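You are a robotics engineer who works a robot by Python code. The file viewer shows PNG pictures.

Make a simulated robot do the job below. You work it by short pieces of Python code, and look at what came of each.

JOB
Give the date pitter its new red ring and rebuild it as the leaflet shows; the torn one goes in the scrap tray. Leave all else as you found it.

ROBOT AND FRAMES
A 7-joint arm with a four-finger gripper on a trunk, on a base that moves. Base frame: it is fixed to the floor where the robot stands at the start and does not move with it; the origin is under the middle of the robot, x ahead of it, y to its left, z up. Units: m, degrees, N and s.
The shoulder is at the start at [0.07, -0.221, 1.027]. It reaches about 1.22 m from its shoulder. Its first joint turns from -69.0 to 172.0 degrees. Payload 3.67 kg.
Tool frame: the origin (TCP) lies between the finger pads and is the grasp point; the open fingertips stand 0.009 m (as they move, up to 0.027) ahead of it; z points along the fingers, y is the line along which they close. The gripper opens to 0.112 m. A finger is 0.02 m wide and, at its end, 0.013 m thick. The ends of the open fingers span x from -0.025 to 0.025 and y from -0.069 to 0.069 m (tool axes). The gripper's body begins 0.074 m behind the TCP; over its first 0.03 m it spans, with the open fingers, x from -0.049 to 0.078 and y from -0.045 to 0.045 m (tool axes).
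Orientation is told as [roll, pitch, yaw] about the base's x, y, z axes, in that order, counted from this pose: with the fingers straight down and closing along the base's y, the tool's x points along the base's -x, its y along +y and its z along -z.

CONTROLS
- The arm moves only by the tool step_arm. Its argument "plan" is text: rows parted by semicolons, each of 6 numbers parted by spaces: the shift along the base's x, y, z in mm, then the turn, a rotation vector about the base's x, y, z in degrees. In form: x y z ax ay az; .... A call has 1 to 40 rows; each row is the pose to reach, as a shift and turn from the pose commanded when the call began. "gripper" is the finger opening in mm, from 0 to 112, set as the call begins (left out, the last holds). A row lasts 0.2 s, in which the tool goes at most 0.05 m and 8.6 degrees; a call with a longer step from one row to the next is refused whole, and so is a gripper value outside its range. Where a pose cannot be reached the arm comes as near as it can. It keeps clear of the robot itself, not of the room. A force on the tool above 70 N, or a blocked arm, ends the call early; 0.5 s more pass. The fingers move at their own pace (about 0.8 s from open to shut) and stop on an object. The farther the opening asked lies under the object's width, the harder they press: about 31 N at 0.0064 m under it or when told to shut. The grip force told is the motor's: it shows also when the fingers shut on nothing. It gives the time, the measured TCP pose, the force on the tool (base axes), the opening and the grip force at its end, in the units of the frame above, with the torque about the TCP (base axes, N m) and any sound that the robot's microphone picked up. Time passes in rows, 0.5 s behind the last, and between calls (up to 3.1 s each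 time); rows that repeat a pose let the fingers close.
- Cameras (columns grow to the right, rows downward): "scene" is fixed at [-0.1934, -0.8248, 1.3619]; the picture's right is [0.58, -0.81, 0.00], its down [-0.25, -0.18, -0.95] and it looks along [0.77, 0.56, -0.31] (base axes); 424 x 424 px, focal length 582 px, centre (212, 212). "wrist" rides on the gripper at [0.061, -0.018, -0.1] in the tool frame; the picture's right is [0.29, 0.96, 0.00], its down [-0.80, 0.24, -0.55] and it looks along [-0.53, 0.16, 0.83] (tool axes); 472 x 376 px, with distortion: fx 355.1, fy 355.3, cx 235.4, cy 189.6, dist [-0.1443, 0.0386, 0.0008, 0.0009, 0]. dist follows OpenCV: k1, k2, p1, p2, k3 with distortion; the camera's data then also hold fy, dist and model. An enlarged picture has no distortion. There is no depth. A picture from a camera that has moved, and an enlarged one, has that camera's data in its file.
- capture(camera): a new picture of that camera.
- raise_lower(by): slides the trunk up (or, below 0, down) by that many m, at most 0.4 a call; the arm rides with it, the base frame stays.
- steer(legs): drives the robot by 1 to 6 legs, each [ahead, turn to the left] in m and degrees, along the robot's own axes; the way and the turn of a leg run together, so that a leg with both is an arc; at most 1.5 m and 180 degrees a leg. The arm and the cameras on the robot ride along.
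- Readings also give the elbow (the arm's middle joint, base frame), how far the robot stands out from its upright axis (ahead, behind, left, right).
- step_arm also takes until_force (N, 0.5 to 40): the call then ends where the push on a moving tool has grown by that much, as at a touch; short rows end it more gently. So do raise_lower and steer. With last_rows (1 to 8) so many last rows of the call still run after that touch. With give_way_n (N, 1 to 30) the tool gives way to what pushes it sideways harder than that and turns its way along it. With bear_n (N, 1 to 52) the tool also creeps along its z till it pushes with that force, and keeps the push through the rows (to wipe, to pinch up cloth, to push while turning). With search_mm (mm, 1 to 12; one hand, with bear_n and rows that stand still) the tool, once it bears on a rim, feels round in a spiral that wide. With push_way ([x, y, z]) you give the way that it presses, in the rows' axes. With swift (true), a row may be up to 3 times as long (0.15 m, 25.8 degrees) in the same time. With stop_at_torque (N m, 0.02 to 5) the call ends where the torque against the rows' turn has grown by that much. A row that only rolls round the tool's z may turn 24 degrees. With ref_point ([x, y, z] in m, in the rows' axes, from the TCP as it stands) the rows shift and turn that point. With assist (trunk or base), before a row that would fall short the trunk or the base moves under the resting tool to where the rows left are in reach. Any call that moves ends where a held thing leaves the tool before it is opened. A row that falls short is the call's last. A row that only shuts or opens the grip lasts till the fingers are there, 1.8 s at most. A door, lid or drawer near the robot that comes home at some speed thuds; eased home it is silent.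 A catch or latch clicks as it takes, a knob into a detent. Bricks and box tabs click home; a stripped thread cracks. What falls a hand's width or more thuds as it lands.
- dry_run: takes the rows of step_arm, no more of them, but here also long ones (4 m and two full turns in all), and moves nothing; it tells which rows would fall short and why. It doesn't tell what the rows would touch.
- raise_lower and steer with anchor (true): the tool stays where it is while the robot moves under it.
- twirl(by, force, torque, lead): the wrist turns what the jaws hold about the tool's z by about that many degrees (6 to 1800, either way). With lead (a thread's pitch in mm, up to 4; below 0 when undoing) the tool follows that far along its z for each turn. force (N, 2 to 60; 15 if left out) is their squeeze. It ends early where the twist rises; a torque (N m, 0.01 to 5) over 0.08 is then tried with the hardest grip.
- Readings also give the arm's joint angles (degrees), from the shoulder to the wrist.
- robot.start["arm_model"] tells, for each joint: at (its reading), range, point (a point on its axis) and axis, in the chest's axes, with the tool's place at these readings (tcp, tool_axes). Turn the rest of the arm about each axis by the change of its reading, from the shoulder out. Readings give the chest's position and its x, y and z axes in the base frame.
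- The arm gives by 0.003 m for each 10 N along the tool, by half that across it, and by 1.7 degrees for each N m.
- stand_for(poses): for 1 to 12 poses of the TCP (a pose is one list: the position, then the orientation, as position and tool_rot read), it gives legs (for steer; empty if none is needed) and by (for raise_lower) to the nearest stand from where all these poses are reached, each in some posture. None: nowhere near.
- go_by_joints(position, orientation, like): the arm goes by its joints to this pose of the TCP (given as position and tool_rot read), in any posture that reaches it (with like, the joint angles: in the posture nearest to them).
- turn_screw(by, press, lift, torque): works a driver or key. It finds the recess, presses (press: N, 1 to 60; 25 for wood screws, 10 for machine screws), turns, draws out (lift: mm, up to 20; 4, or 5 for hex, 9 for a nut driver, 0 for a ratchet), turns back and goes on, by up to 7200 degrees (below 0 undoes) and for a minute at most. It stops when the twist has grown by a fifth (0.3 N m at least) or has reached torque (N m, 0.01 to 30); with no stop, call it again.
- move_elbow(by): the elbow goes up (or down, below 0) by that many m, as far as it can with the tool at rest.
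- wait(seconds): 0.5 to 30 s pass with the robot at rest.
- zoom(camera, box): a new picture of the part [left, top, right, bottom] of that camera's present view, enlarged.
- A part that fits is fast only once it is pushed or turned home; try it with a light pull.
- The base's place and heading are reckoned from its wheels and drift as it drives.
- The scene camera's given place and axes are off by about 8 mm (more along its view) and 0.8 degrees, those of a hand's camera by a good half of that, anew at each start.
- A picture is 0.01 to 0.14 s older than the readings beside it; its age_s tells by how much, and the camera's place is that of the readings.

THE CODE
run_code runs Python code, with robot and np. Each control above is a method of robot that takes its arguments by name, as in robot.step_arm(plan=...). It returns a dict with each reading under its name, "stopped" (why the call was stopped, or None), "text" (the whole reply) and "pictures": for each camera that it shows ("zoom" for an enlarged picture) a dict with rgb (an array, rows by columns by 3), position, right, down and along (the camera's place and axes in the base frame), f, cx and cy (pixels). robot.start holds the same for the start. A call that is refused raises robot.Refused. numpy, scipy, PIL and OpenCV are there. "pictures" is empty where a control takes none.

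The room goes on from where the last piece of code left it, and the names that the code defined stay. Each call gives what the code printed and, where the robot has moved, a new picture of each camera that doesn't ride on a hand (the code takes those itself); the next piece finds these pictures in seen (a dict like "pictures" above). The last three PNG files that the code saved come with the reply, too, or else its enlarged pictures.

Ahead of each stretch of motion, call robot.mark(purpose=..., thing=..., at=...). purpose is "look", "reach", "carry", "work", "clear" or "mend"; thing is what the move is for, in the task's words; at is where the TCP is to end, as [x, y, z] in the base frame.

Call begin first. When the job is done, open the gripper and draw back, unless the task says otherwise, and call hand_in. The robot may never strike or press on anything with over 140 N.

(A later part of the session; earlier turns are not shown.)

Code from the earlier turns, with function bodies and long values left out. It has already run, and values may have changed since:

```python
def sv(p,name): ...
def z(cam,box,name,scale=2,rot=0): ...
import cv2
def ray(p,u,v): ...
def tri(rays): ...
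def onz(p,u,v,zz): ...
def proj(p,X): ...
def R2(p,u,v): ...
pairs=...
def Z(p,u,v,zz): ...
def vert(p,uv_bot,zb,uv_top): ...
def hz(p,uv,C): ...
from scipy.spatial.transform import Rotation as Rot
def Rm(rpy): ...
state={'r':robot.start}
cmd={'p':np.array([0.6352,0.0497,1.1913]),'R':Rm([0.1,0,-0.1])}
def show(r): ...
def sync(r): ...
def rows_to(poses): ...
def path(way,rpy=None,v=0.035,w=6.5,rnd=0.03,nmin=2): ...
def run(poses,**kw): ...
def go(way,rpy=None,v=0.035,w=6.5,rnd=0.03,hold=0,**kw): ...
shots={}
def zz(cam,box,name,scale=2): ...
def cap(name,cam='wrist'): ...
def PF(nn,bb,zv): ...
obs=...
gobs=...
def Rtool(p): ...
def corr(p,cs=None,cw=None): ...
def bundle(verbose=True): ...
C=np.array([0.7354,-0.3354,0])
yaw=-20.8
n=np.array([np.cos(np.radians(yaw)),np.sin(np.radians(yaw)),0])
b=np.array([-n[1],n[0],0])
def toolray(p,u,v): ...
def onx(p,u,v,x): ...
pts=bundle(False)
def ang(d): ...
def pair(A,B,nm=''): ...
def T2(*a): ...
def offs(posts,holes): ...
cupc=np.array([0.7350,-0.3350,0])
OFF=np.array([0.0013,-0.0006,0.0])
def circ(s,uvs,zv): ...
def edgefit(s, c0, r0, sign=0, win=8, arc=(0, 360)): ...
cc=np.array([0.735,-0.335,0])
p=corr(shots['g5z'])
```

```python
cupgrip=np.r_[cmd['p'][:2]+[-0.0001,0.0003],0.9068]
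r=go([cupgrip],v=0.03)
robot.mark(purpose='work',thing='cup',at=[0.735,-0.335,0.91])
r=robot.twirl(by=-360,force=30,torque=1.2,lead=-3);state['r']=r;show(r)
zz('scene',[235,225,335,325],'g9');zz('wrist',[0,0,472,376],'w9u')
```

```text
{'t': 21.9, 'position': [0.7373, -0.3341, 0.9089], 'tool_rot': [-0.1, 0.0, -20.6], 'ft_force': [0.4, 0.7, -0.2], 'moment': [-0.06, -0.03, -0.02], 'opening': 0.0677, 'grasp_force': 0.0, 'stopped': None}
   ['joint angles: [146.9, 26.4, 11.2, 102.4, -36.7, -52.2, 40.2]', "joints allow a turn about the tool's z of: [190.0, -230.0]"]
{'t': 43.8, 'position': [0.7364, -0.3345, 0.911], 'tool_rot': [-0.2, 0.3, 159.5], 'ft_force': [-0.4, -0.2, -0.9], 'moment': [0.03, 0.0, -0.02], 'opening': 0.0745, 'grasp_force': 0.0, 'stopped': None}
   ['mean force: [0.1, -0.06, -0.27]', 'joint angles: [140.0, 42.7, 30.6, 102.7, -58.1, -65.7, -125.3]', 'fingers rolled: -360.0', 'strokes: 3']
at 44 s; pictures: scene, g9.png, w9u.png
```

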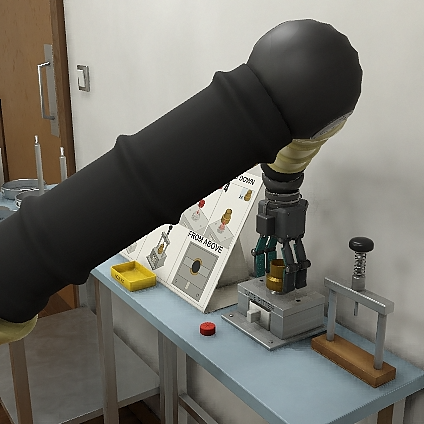

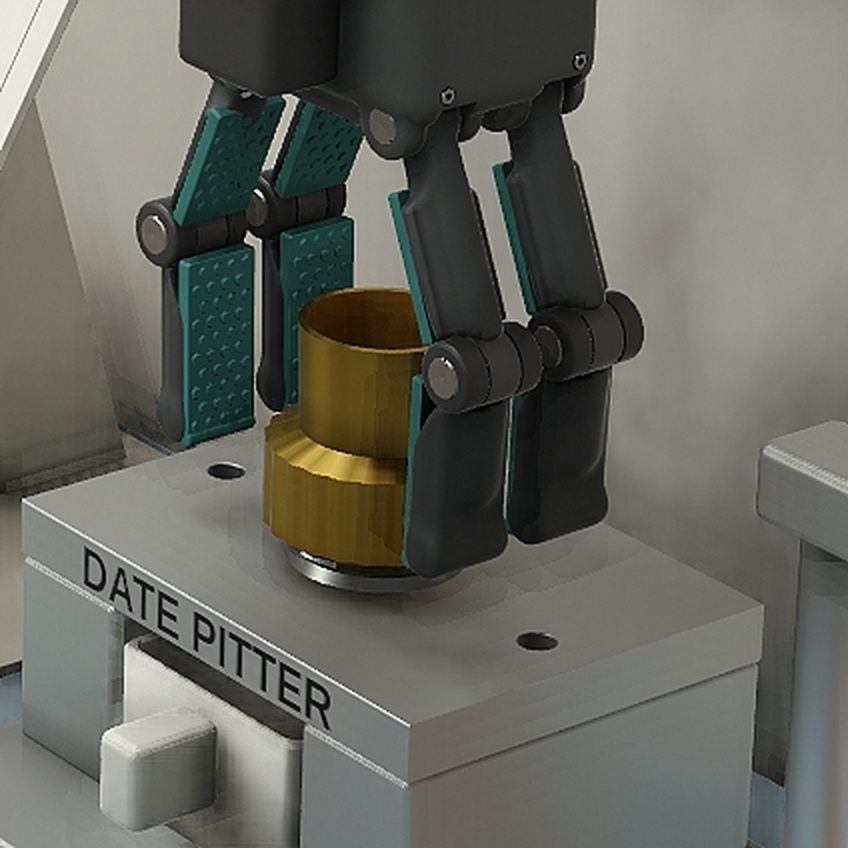

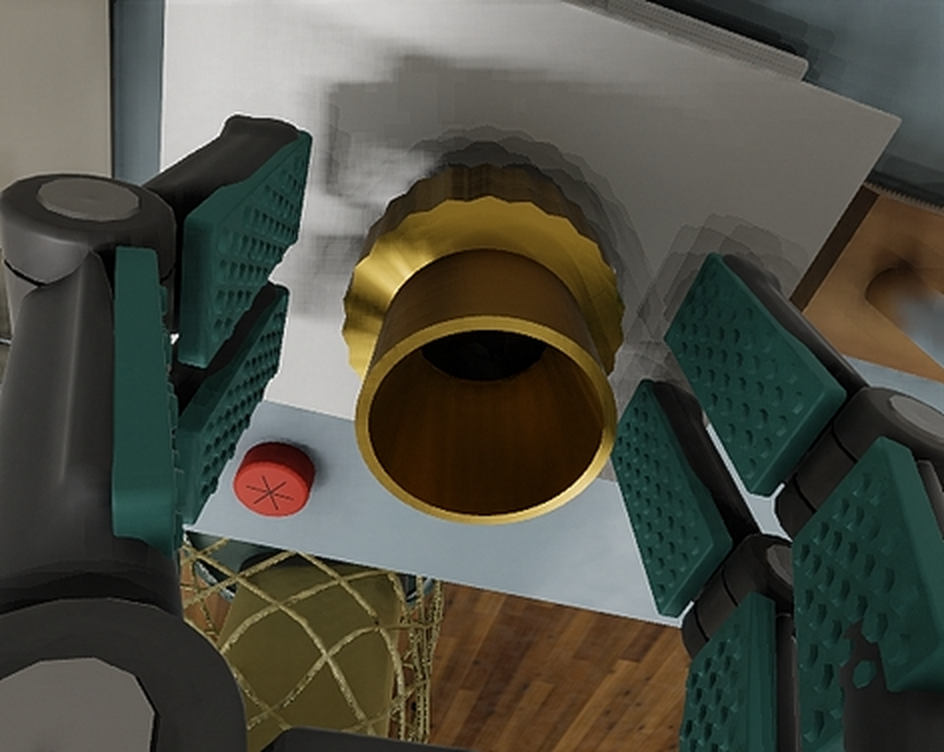

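```python
print(state['r']['elbow'])
obs['ring'].append(('w9u',270,492))
obs['bodyBR']=[('pA',811,305),('w9u',901,117),('g9',764,604)]
gobs['s3'].append(('g8',455,30));gobs['j2'].append(('g8',386,62))
c,rr,e=circ('w9u',[(370,422),(603,422),(486,331),(486,514)],0.930);c,rr,e=circ('w9u',edgefit('w9u',c,rr,win=5),0.930);print(c,rr,e)
u=proj(corr(shots['w9u']),c)*2;c8,_,_=circ('w8z',[(314,446),(707,446),(511,270),(511,629)],0.927);u8=proj(corr(shots['w8z']),c8)*2
obs['cuptop'].append(('w8z',*u8))
pts=bundle(False);print(pts['cuptop'],pts['ring'],pts['bodyBR']);print(circ('w9u',edgefit('w9u',c,rr,win=5),pts['cuptop'][2]+0.003))
r=robot.twirl(by=-1080,force=20,torque=0.6,lead=-3);state['r']=r;show(r)
zz('scene',[235,225,335,325],'g10');zz('wrist',[0,0,472,376],'w10u')
```

```text
[0.3517, -0.5586, 1.3112]
[ 0.73755551 -0.33500673  0.93      ] 0.017156639734086685 0.00012513830451025762
scene [10.5  0.6 -1.3] [ 0.35 -0.27 -0.53] wrist [-3.  -0.6  7.4] [-0.21 -0.36  0.45] [0.0086 0.0564 1.0013] cost 46.44345867204136
sd [1.9 1.6 2.7 1.3 2.3 1.7 0.4 0.3 1.1 1.5 1.7 1.4 1.  0.3 7.1]
big [(('cuptop', 'g5z'), array([-2.3, -0.3])), (('tip', 'g0'), array([ 2.6, -0.2])), (('tip', 'g0'), array([ 2.4, -0.2]))]
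D [[ 0.6 -0.1 -0.2  3.   0.3  0.7]
 [-0.2  0.1  0.1 -1.1  0.2 -0.3]
 [-0.7  0.3  0.2 -0.7  0.3 -0.8]
 [ 0.1  0.3 -0.2  1.5 -0.4 -0.1]
 [ 0.3 -0.4  0.3 -1.   0.2  0.4]
 [ 0.  -0.4 -0.2 -0.8 -1.  -0.3]
 [-0.2  0.1  0.1  0.2  0.3  0.1]]
[ 0.73520732 -0.33463133  0.92676779] [ 0.62368432 -0.24388265  0.81697121] [ 0.76315287 -0.41854494  0.8712602 ]
(array([ 0.73748472, -0.33492659,  0.92976779]), np.float64(0.017148621176484455), np.float64(0.00013495198006026332))
{'t': 96.3, 'position': [0.7368, -0.3359, 0.9246], 'tool_rot': [-0.4, 0.9, -170.3], 'ft_force': [0.6, 0.1, -1.3], 'moment': [-0.01, 0.03, -0.01], 'opening': 0.05, 'grasp_force': 30.7, 'stopped': 'it has come off its thread and is still held'}
   ['joint angles: [143.2, 40.0, 26.4, 102.6, -53.9, -63.3, -158.0]', 'fingers rolled: -750.0', 'strokes: 5', 'stopped: it has come off its thread and is still held']
at 96 s; pictures: scene, g10.png, w10u.png
```

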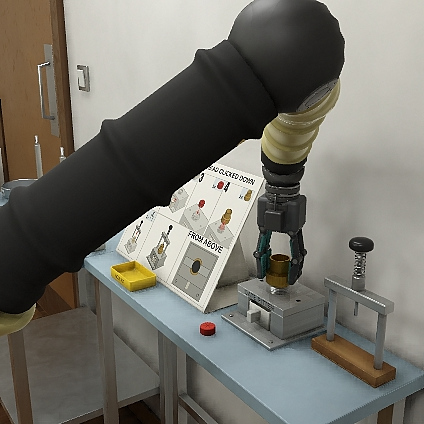

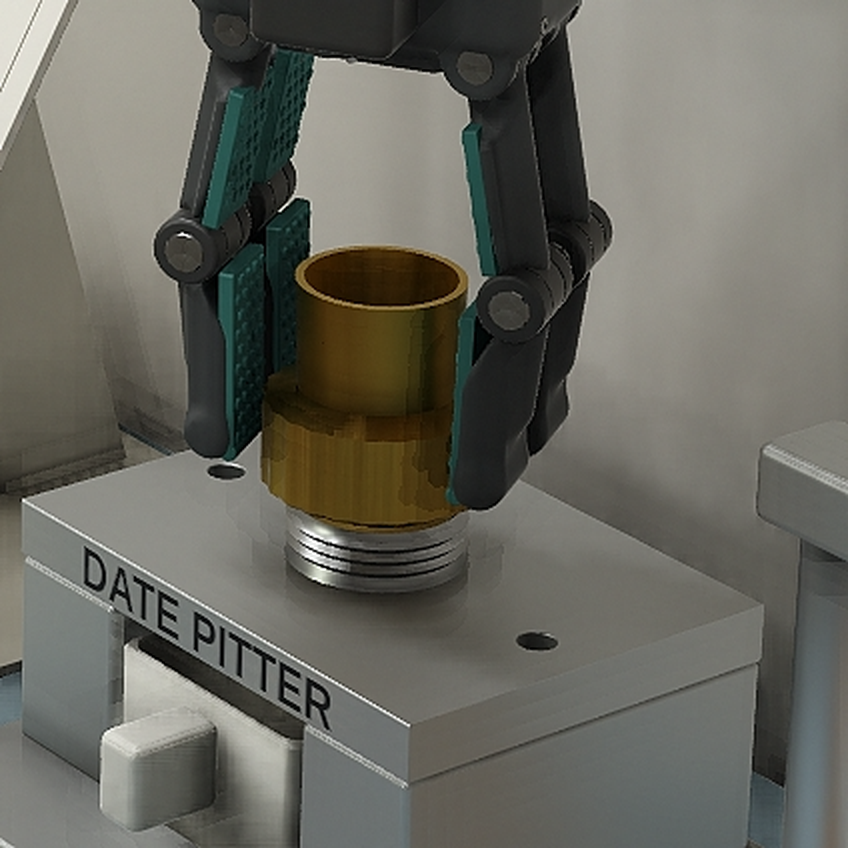

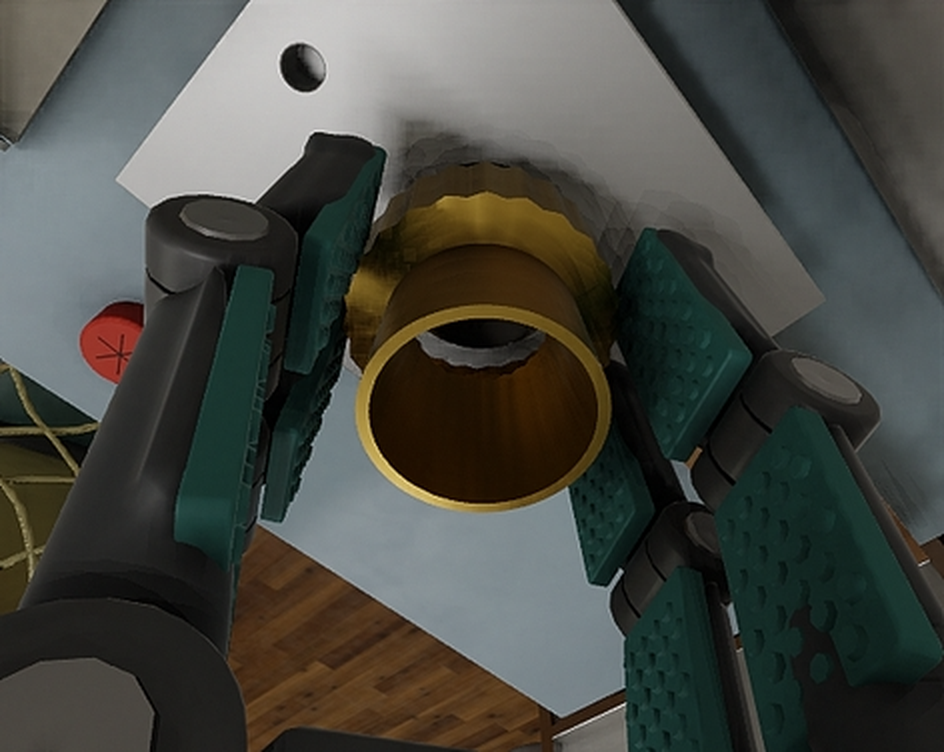

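```python
sync(state['r']);print(cmd['p'])
obs['bh1'].append(('w10u',303,67));obs['bodyFL'].append(('w10u',116,180));obs['bodyBR'].append(('w10u',826,300));obs['ring'].append(('w10u',120,355))
pts=bundle(False);print(pts['cuptop'],pts['ring'])
cupspot=PF(-0.125,-0.115,0.836)
robot.mark(purpose='carry',thing='cup',at=list(cupspot))
def path2(way,y0,y1,N,R_start=None,t0=0.0,t1=1.0,rnd=0.03):
    # positions along the way, yaw from y0 to y1 (any amount), tilt eased out
    sp=path(way,None,v=10,rnd=rnd,nmin=N);out=[]
    tilt=(cmd['R']*Rm([0,0,y0]).inv()).as_rotvec()
    for i,(p,_) in enumerate(sp):
        t=np.clip(((i+1)/N-t0)/(t1-t0),0,1);s=0.7*t+0.3*(3*t*t-2*t**3)
        out.append((p,Rot.from_rotvec(tilt*(1-s))*Rm([0,0,y0+(y1-y0)*s])))
    return out
def rows_to(poses):
    out=[];prev=np.zeros(3)
    for p,R in poses:
        d=(np.array(p)-cmd['p'])*1000;rv=(R*cmd['R'].inv()).as_rotvec(degrees=True);a=np.linalg.norm(rv)
        if a>1e-6:
            alt=rv*(a-360)/a
            if np.linalg.norm(alt-prev)<np.linalg.norm(rv-prev):rv=alt
        prev=rv;out.append(' '.join('%.2f'%x for x in list(d)+list(rv)))
    return '; '.join(out)
p0=cmd['p'].copy()
ps=path2([p0+[0,0,0.04],PF(-0.09,-0.05,0.965),[*cupspot[:2],0.93],cupspot+[0,0,0.012]],189.7,yaw,34,t0=0.1,t1=1.0,rnd=0.02)
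print(rows_to(ps));print(robot.dry_run(plan=rows_to(ps))['text'])
```

```text
[ 0.7368 -0.3359  0.9246]
scene [ 9.9  0.2 -1.2] [ 0.37 -0.24 -0.54] wrist [-3.1 -0.7  7.6] [-0.26 -0.39  0.43] [0.0086 0.0563 0.9994] cost 50.53822475112365
sd [1.9 1.6 2.6 1.2 2.2 1.7 0.4 0.3 1.1 1.4 1.6 1.4 1.  0.2 6.9]
big [(('cuptop', 'g5z'), array([-2.3, -0.3])), (('cuptop', 'w5z'), array([-0.6,  2. ])), (('tip', 'g0'), array([ 2.5, -0.2])), (('tip', 'g0'), array([ 2.2, -0.2]))]
D [[ 0.7 -0.2 -0.2  3.4  0.7  0.5]
 [-0.3  0.2  0.1 -1.   0.  -0.3]
 [-0.6  0.3  0.1 -0.7  0.3 -1.1]
 [ 0.1  0.3 -0.3  1.6 -0.6 -0.2]
 [ 0.3 -0.4  0.3 -1.1  0.2  0.3]
 [ 0.1 -0.3 -0.3 -0.8 -1.  -0.3]
 [ 0.1  0.2 -0.1  0.3 -0.  -0.1]
 [-0.3 -0.2  0.5 -0.1  0.4  0.7]]
[ 0.73557598 -0.33457097  0.92619702] [ 0.62399326 -0.24360464  0.81632713]
0.00 0.00 3.92 0.00 0.00 0.00; 0.00 0.00 8.70 0.00 0.00 0.00; 0.00 0.00 14.29 0.00 0.00 0.00; -0.03 -0.00 20.63 0.03 0.04 -2.96; -0.94 -0.13 27.60 0.09 0.11 -8.20; -4.39 -0.61 34.37 0.16 0.18 -13.81; -11.22 -1.55 38.78 0.22 0.26 -19.75; -19.84 -2.74 40.08 0.28 0.33 -26.00; -29.06 -4.02 40.11 0.35 0.41 -32.53; -38.72 -5.35 40.15 0.41 0.49 -39.32; -48.75 -6.74 40.19 0.48 0.56 -46.34; -59.10 -8.17 40.23 0.54 0.64 -53.57; -69.72 -9.64 40.27 0.60 0.71 -60.97; -80.55 -11.14 40.31 0.66 0.78 -68.52; -91.45 -13.09 39.97 0.73 0.85 -76.20; -101.90 -16.64 38.18 0.78 0.91 -83.97; -111.31 -21.81 34.87 0.84 0.96 -91.82; -119.37 -28.21 30.32 0.90 1.01 -99.71; -127.02 -34.84 25.52 0.95 1.05 -107.62; -134.60 -41.40 20.76 1.01 1.08 -115.52; -142.07 -47.87 16.08 1.06 1.11 -123.38; -149.23 -54.07 11.09 1.12 1.13 -131.19; -154.94 -59.02 3.96 1.17 1.13 -138.91; -158.18 -61.83 -5.14 1.22 1.13 -146.52; -159.09 -62.62 -14.79 1.27 1.12 -153.98; -159.09 -62.62 -24.10 1.33 1.09 -161.28; -159.09 -62.62 -32.93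 1.38 1.06 -168.38; -159.09 -62.62 -41.22 1.43 1.02 -175.27; -159.09 -62.62 -48.92 1.49 0.97 -181.91; -159.09 -62.62 -55.97 1.55 0.90 -188.28; -159.09 -62.62 -62.31 1.60 0.84 -194.35; -159.09 -62.62 -67.90 1.66 0.76 -200.09; -159.09 -62.62 -72.68 1.72 0.68 -205.48; -159.09 -62.62 -76.60 1.78 0.59 -210.49
every row is in reach
at 96 s; pictures: scene
```

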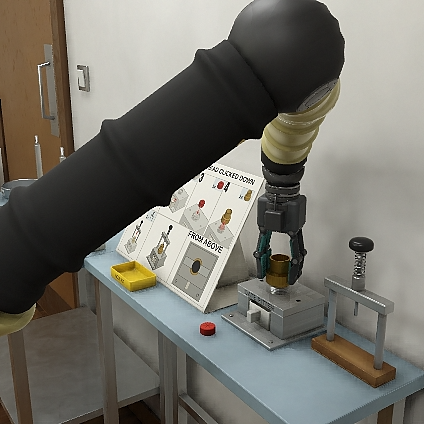

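```python
r=run(ps)
zz('scene',[190,260,320,390],'g11')
p0=cmd['p'].copy()
r=run([(p0+[0,0,-h/1000],cmd['R']) for h in[4,7,9,10.5,12,13.5,15,16.5]],until_force=3)
zz('scene',[200,270,320,390],'g12');zz('wrist',[0,0,472,376],'w12u')
```

```text
{'t': 103.6, 'position': [0.5762, -0.3976, 0.849], 'tool_rot': [0.2, 0.0, -20.9], 'ft_force': [0.0, 0.1, -1.8], 'moment': [-0.03, -0.02, -0.01], 'opening': 0.05, 'grasp_force': 30.4, 'stopped': None}
   ['joint angles: [153.4, 7.2, -18.3, 123.6, 4.4, -29.0, -2.5]', "joints allow a turn about the tool's z of: [120.0, -230.0]"]
{'t': 105.5, 'position': [0.5766, -0.3979, 0.8357], 'tool_rot': [0.2, 0.0, -20.8], 'ft_force': [-0.1, 0.2, -0.8], 'moment': [0.01, 0.03, 0.01], 'opening': 0.05, 'grasp_force': 30.8, 'stopped': "stopped in row 7: the force on the tool changed by as much as was asked; the commanded pose now lies on the row's line, as far along as the tool got"}
   ['joint angles: [152.2, 7.6, -18.0, 123.7, 4.4, -27.7, -2.5]', "joints allow a turn about the tool's z of: [120.0, -230.0]", "stopped in row 7: the force on the tool changed by as much as was asked; the commanded pose now lies on the row's line, as far along as the tool got"]
at 105 s; pictures: scene, g11.png, g12.png, w12u.png
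```

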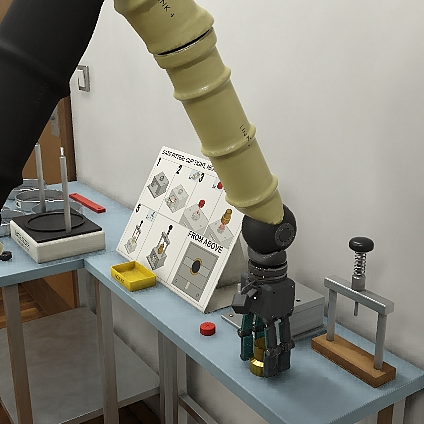

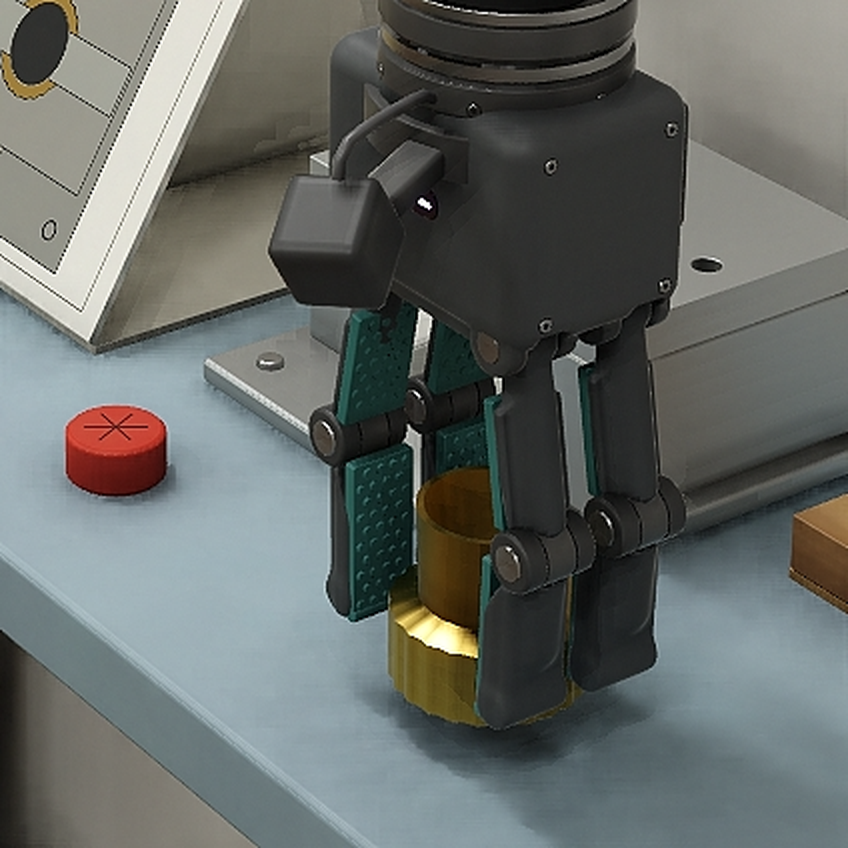

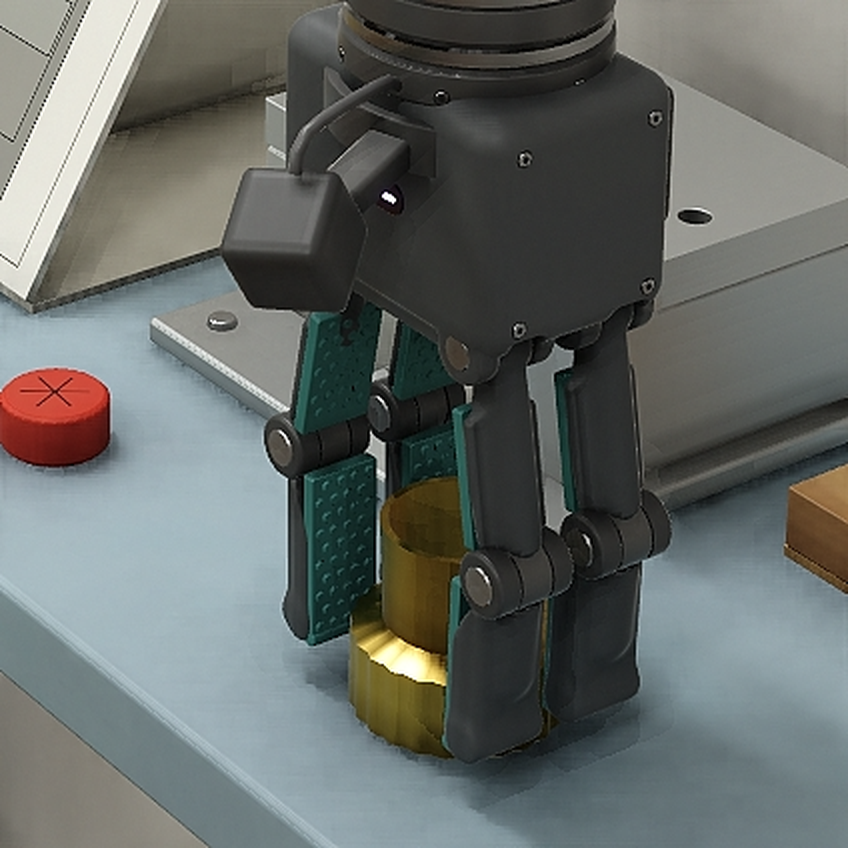

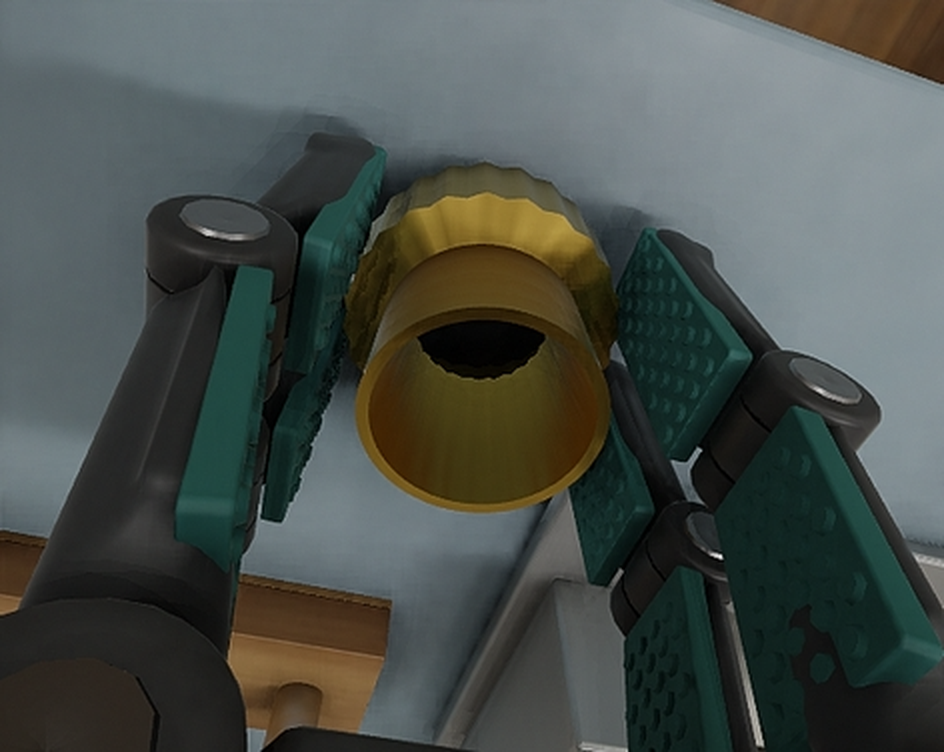

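```python
cupset=np.array(state['r']['position']);cmd['R']=ps[-1][1];cmd['p']=np.r_[p0[:2],0.835];cupsetcmd=cmd['p'].copy()
robot.mark(purpose='clear',thing='cup',at=list(cmd['p']+[0,0,0.07]))
r=run([(cmd['p'],cmd['R'])],gripper=64)
robot.mark(purpose='reach',thing='torn ring',at=[0.7355,-0.3346,0.915])
r=go([[*cmd['p'][:2],0.945],[0.7363,-0.3346,0.952]],v=0.035,rnd=0.04)
zz('scene',[245,250,315,320],'g13');zz('wrist',[160,60,320,190],'w13z');zz('wrist',[0,0,472,376],'w13u')
```

```text
{'t': 106.0, 'position': [0.5767, -0.3982, 0.8354], 'tool_rot': [0.2, 0.0, -20.8], 'ft_force': [-0.3, 0.8, -0.2], 'moment': [-0.01, 0.02, -0.02], 'opening': 0.0643, 'grasp_force': 0.1, 'stopped': None}
   ['mean force: [-0.04, 0.49, -0.27]', 'joint angles: [152.2, 7.6, -18.0, 123.6, 4.4, -27.7, -2.5]', "joints allow a turn about the tool's z of: [120.0, -230.0]"]
{'t': 108.5, 'position': [0.7357, -0.3349, 0.954], 'tool_rot': [0.1, 0.1, -20.8], 'ft_force': [-0.3, 0.4, -0.1], 'moment': [0.01, -0.01, -0.03], 'opening': 0.0643, 'grasp_force': 0.0, 'stopped': None}
   ['joint angles: [149.9, 0.5, -12.3, 101.2, 7.7, -49.5, 4.8]', "joints allow a turn about the tool's z of: [70.0, -230.0]"]
at 108 s; pictures: scene, g13.png, w13z.png, w13u.png
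```

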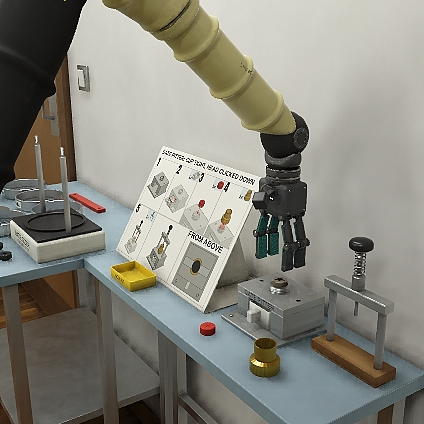

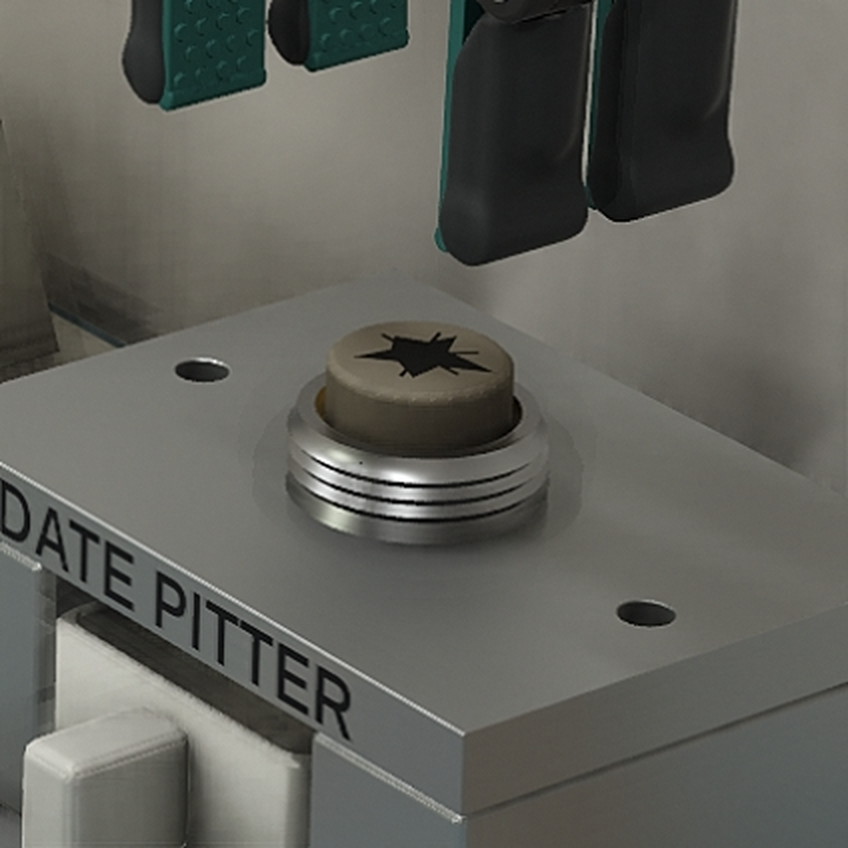

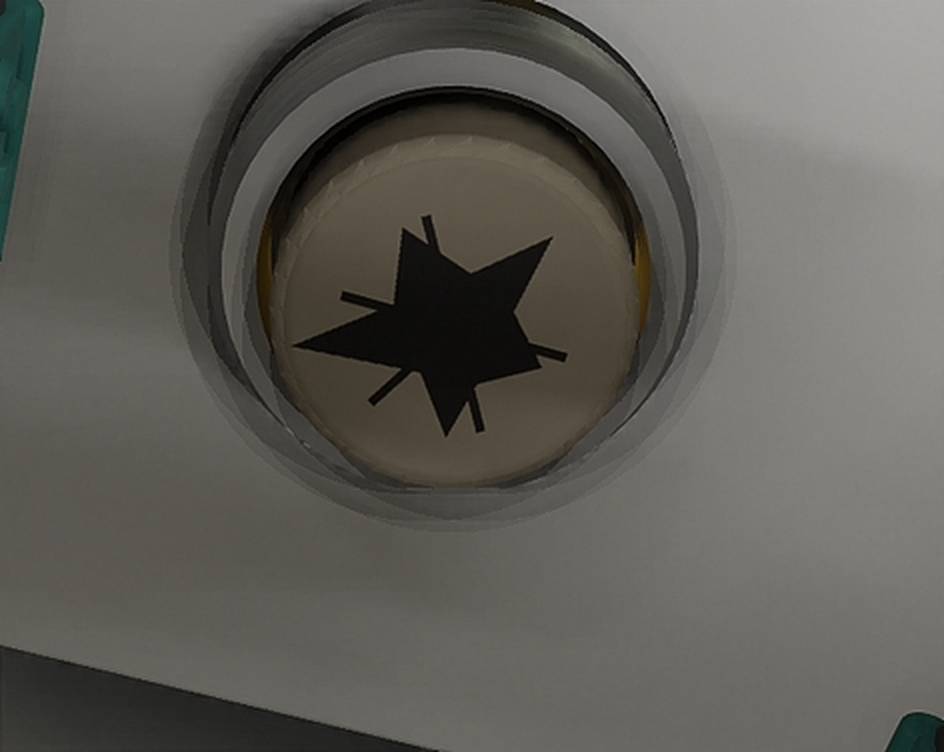

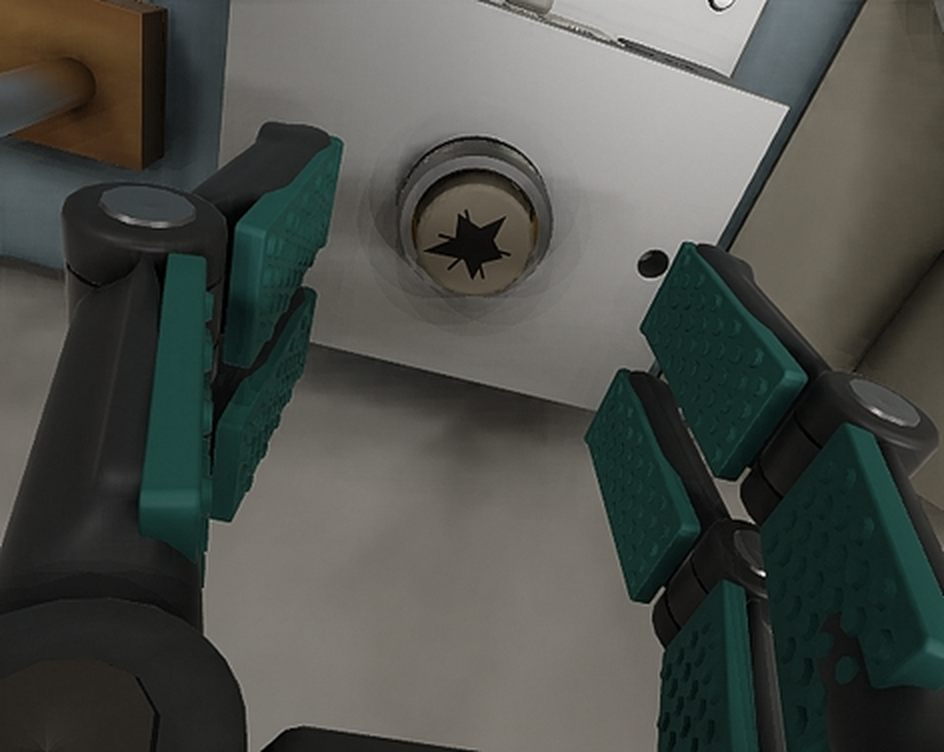

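```python
obs['bh1']+=[('w13u',653,263),('g13',202,370)];obs['bodyFL'].append(('w13u',789,107));obs['oldring']=[('g13',420,357),('w13z',455,325)]
gobs['s1'].append(('g12',525,159));gobs['s2'].append(('g12',655,118));gobs['s3'].append(('g12',519,330));gobs['s4'].append(('g12',647,286));gobs['j2'].append(('g12',455,356))
pts=bundle(False);print(pts['cuptop'],pts['oldring'],pts['ring'],(pts['bh1']+pts['bh2'])/2)
cc=pts['cuptop'].copy()
p=corr(shots['g13'])
for nm,uv,rad in[('neck inner front',(418,456),.0165),('neck inner side',(420,412),0),('ring top',(420,357),0)]:
    o,d=R2(p,*uv);h=d[:2]/np.linalg.norm(d[:2]);print(nm,hz(p,uv,cc-np.r_[h,0]*rad))
print(circ('w13z',[(258,270),(651,270),(455,87),(300,155),(605,150)],0.8865))
print(circ('w13z',[(272,310),(638,310),(455,133),(455,486)],0.8945))
zz('scene',[100,250,170,300],'s_tray')
pS_=corr(shots['pS']);pW_=corr(shots['pW'])
TR=[tri([R2(pS_,*pairs[k][0]),R2(pW_,*pairs[k][1])])[0] for k in('tray_nl','tray_fl','tray_fr','tray_nr')];print(np.round(TR,4),np.mean(TR,0),[(round((t-C)@n,3),round((t-C)@b,3)) for t in TR])
for k in('div','l1','l4','leafr'):print(k,round((pts[k]-C)@n,3),round((pts[k]-C)@b,3),pts[k][2].round(3))
```

```text
scene [ 9.4 -0.1 -1. ] [ 0.36 -0.25 -0.54] wrist [-3.1 -0.6  7.6] [-0.25 -0.39  0.42] [0.0086 0.0563 0.9994] cost 54.138436448334375
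sd [1.8 1.5 2.6 1.2 2.  1.6 0.3 0.3 1.1 1.4 1.5 1.3 1.  0.2 6.7]
big [(('cuptop', 'g5z'), array([-2.4, -0.3])), (('cuptop', 'w5z'), array([-0.6,  2.1])), (('tip', 'g0'), array([ 2.7, -0.3])), (('tip', 'g0'), array([ 2.4, -0.3]))]
D [[ 0.   0.2  0.2 -0.3  0.1  0. ]
 [ 0.5 -0.1 -0.2  3.   0.5  0.4]
 [-0.3  0.3  0.1 -1.1  0.1 -0.3]
 [-0.6  0.2  0.1 -0.7  0.4 -1. ]
 [ 0.2  0.2 -0.3  1.7 -0.6 -0.1]
 [ 0.2 -0.5  0.3 -1.3  0.3  0.4]
 [ 0.1 -0.5 -0.5 -0.5 -1.2 -0.3]
 [ 0.1  0.3 -0.   0.2 -0.2 -0.1]
 [ 0.1  0.1 -0.1  0.2 -0.1 -0.1]
 [-0.4 -0.3  0.5 -0.3  0.3  0.8]]
[ 0.73553745 -0.3347049   0.92616597] [ 0.73673866 -0.33472417  0.89371036] [ 0.62392289 -0.24374643  0.81620972] [ 0.73694595 -0.33441705  0.8707435 ]
neck inner front (array([ 0.7213, -0.3431,  0.8846]), np.float64(0.000158))
neck inner side (array([ 0.7359, -0.3354,  0.8846]), np.float64(0.00016))
ring top (array([ 0.7358, -0.3351,  0.8942]), np.float64(0.00016))
(array([ 0.73606943, -0.33497496,  0.8865    ]), np.float64(0.016366256850876653), np.float64(0.0001423181537285531))
(array([ 0.73583156, -0.33496806,  0.8945    ]), np.float64(0.01469402343393176), np.float64(0.00011048566591327462))
[[ 0.7098  0.096   0.8254]
 [ 0.7663  0.0728  0.8262]
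 [ 0.7303 -0.0241  0.8267]
 [ 0.6718 -0.002   0.826 ]] [0.71952746 0.03567254 0.82606165] [(np.float64(-0.177), np.float64(0.394)), (np.float64(-0.116), np.float64(0.393)), (np.float64(-0.115), np.float64(0.289)), (np.float64(-0.178), np.float64(0.289))]
div -0.1 0.27 0.812
l1 -0.098 0.251 0.816
l4 -0.047 0.25 0.906
leafr -0.103 0.111 0.806
at 108 s; pictures: s_tray.png
```

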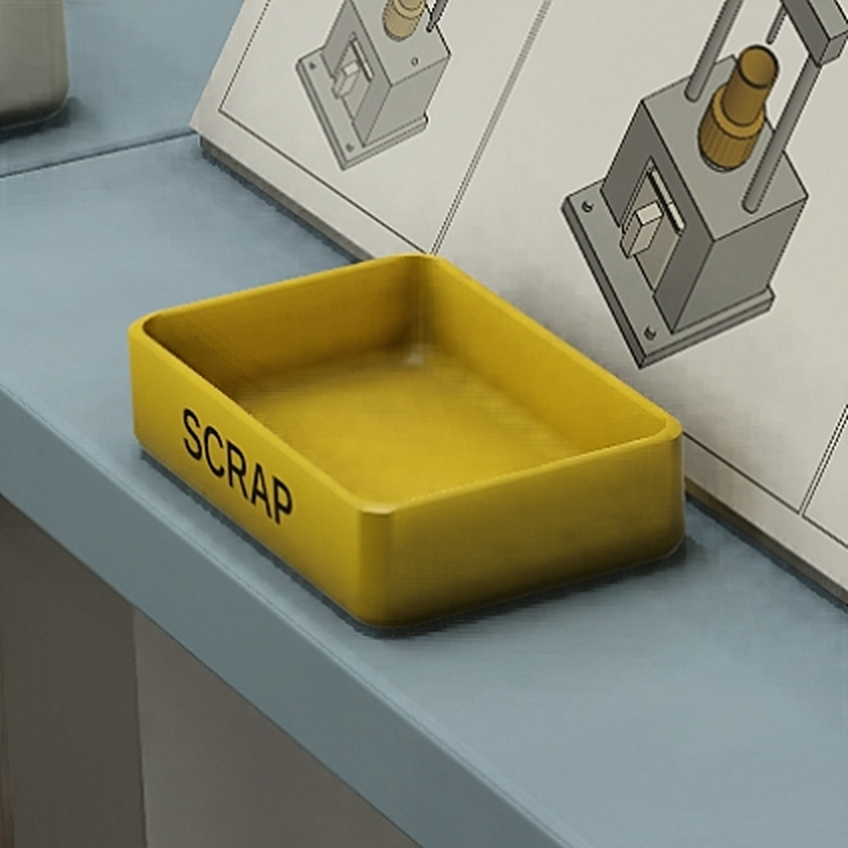

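```python
NECK=np.array([0.7360,-0.3348,0.8847])
e0=cmd['p']-np.array(state['r']['position']);print(e0)
r=go([[0.7365,-0.3346,0.9135]],[0,0,yaw],v=0.02,gripper=42,until_force=5)
zz('scene',[245,250,315,320],'g14');zz('wrist',[140,60,340,220],'w14z')
```

```text
[ 0.0006  0.0003 -0.002 ]
{'t': 110.5, 'position': [0.7355, -0.3341, 0.9175], 'tool_rot': [0.2, 0.1, -20.8], 'ft_force': [-1.0, 0.0, -0.1], 'moment': [-0.01, 0.02, 0.02], 'opening': 0.0424, 'grasp_force': 0.1, 'stopped': None}
   ['joint angles: [147.4, 1.0, -11.9, 102.3, 7.9, -45.8, 4.7]', "joints allow a turn about the tool's z of: [80.0, -230.0]"]
at 110 s; pictures: scene, g14.png, w14z.png
```

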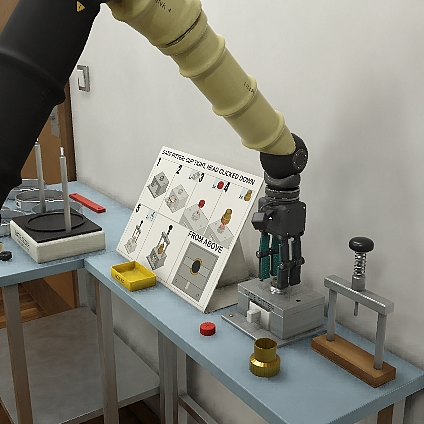

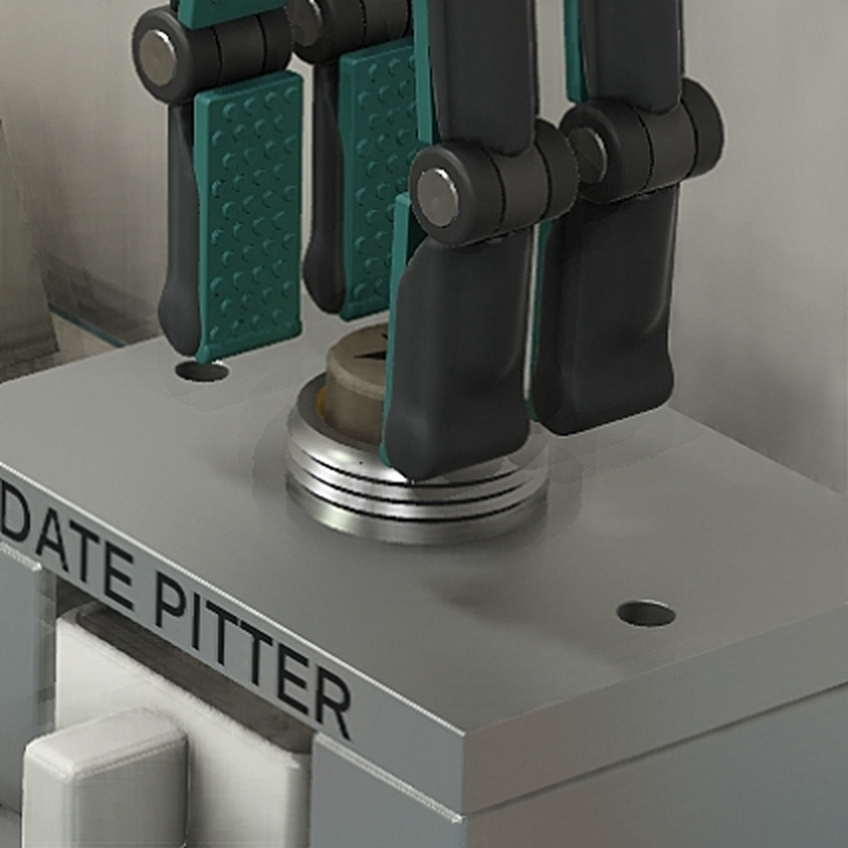

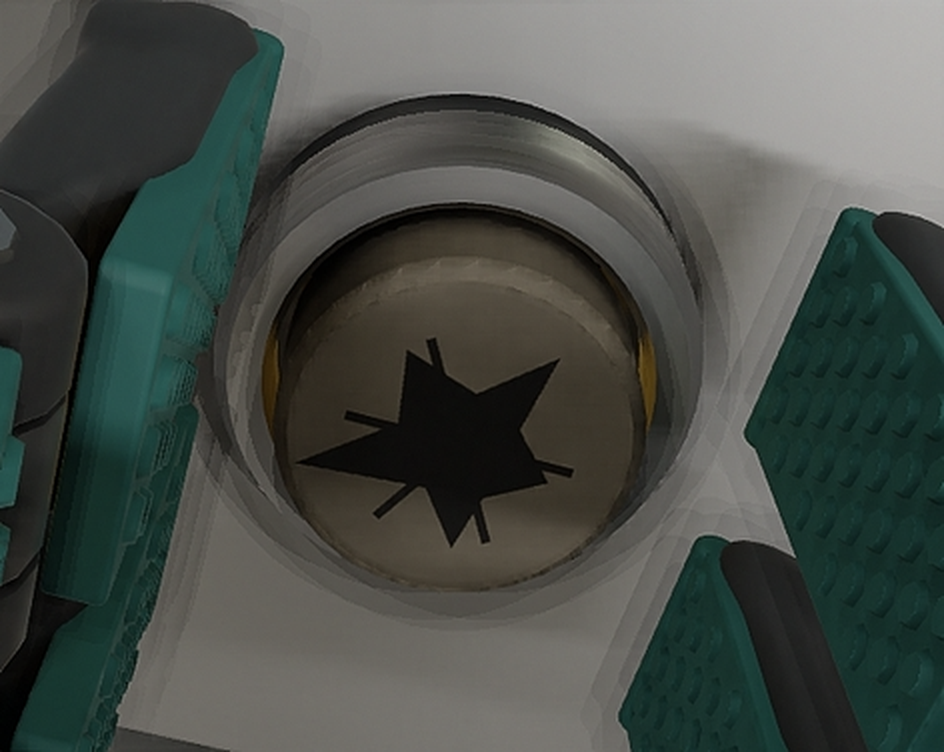

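```python
print(state['r']['text'])
for a,c in[((204,361),(850,209)),((301,334),(745,435)),((346,318),(700,537))]:
    X,e=T2(('g14',*a),('w14z',*c));print(X.round(4),np.round(e,4),((X-NECK)@n).round(4),((X-NECK)@b).round(4))
X,e=T2(('g13',420,357),('w14z',459,444));print(X,e)
p=shots['w14z'];print(onx(p,284,40,.025),onx(p,850,209,.025))
```

```text
t: 110.5
position: [0.7355, -0.3341, 0.9175]
tool_rot: [0.2, 0.1, -20.8]
ft_force: [-1.0, 0.0, -0.1]
moment: [-0.01, 0.02, 0.02]
opening: 0.0424
grasp_force: 0.1
joint angles: [147.4, 1.0, -11.9, 102.3, 7.9, -45.8, 4.7]
elbow: [0.3822, -0.2373, 1.4462]
joints allow a turn about the tool's z of: [80.0, -230.0]
trunk travel left (down, up): [-0.476, 0.364]
robot x, y, heading: [-0.0032, 0.0017, 0.0]
stands out: [0.802, 0.28, 0.3, 0.393]
chest position: [0.0011, 0.0004, 1.0272]
chest axes: [[1.0, 0.0, -0.0002], [0.0, 1.0, 0.0004], [0.0002, -0.0004, 1.0]]
[ 0.719  -0.3048  0.8919] [0.0003 0.0003] -0.0266 0.022
[ 0.7374 -0.3121  0.8916] [0.0004 0.0004] -0.0067 0.0218
[ 0.7464 -0.3155  0.8921] [0.0002 0.0002] 0.0029 0.0217
[ 0.73506619 -0.33503479  0.89426865] [np.float64(0.00043772566421401525), np.float64(0.0004377256642140998)]
[ 0.025  -0.0213  0.03  ] [0.025  0.0229 0.0294]
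at 110 s; pictures: none, as the robot has not moved
```

```python
p1=cmd['p']+0.0014*n-0.0006*b+[0,0,-0.005]
r=go([p1],v=0.003,until_force=4)
if not r['stopped']:
    r=run([(cmd['p'],cmd['R'])],gripper=23)
zz('scene',[245,250,315,320],'g15');zz('wrist',[140,60,340,220],'w15z')
```

```text
{'t': 111.4, 'position': [0.7375, -0.3366, 0.9106], 'tool_rot': [0.2, 0.1, -20.8], 'ft_force': [0.2, 0.0, -0.4], 'moment': [-0.01, 0.01, 0.02], 'opening': 0.0424, 'grasp_force': 0.0, 'stopped': None}
   ['joint angles: [147.0, 1.2, -11.9, 102.2, 7.9, -45.4, 4.6]', "joints allow a turn about the tool's z of: [80.0, -230.0]"]
{'t': 112.0, 'position': [0.7379, -0.3377, 0.9124], 'tool_rot': [0.0, 0.0, -20.8], 'ft_force': [-0.7, -1.2, 3.1], 'moment': [-0.01, 0.05, 0.01], 'opening': 0.027, 'grasp_force': 16.5, 'stopped': None}
   ['mean force: [-0.68, -0.45, 1.7]', 'joint angles: [147.0, 1.1, -11.9, 102.1, 7.8, -45.6, 4.7]', "joints allow a turn about the tool's z of: [80.0, -230.0]"]
at 112 s; pictures: scene, g15.png, w15z.png
```

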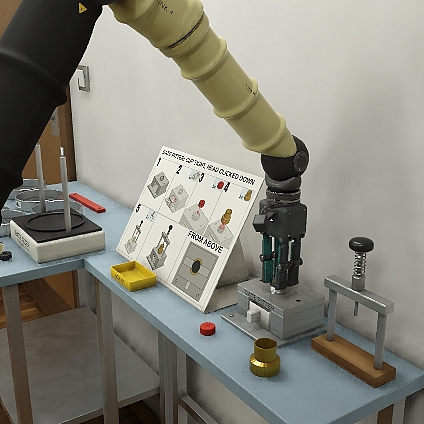

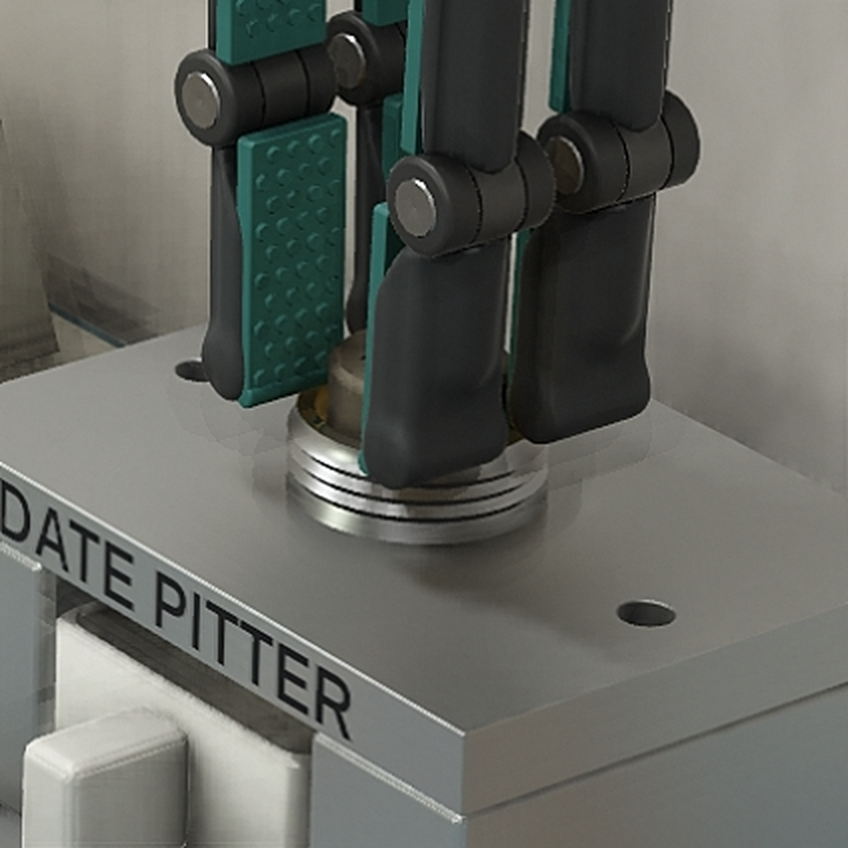

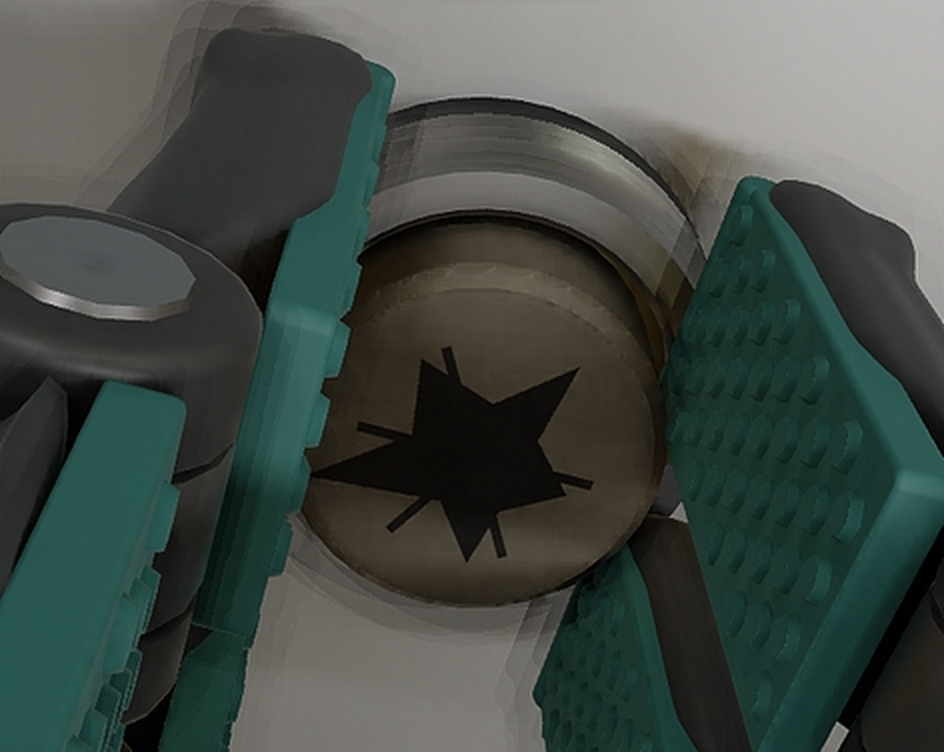

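```python
ringcmd=cmd['p'].copy();ringread=np.array(state['r']['position'])
tray=PF(-0.1475,0.341,0.840)
robot.mark(purpose='carry',thing='torn ring',at=list(tray))
r=go([cmd['p']+[0,0,0.022]],v=0.008,until_force=12)
zz('scene',[245,250,315,320],'g16');zz('wrist',[140,60,340,220],'w16z')
ps=path([cmd['p']+[0,0,0.015],PF(-0.13,0.06,0.945),[*tray[:2],0.915],[*tray[:2],0.872]],v=0.036,rnd=0.04)
print(robot.dry_run(plan=rows_to(ps+[(tray,ps[-1][1])]))['text'])
```

```text
{'t': 113.4, 'position': [0.7369, -0.3354, 0.9322], 'tool_rot': [0.1, 0.0, -20.8], 'ft_force': [-0.7, -0.2, 0.1], 'moment': [-0.01, 0.02, -0.01], 'opening': 0.027, 'grasp_force': 16.1, 'stopped': None}
   ['joint angles: [148.5, 0.8, -12.1, 101.7, 7.7, -47.5, 4.8]', "joints allow a turn about the tool's z of: [80.0, -230.0]"]
every row is in reach
at 113 s; pictures: scene, g16.png, w16z.png
```

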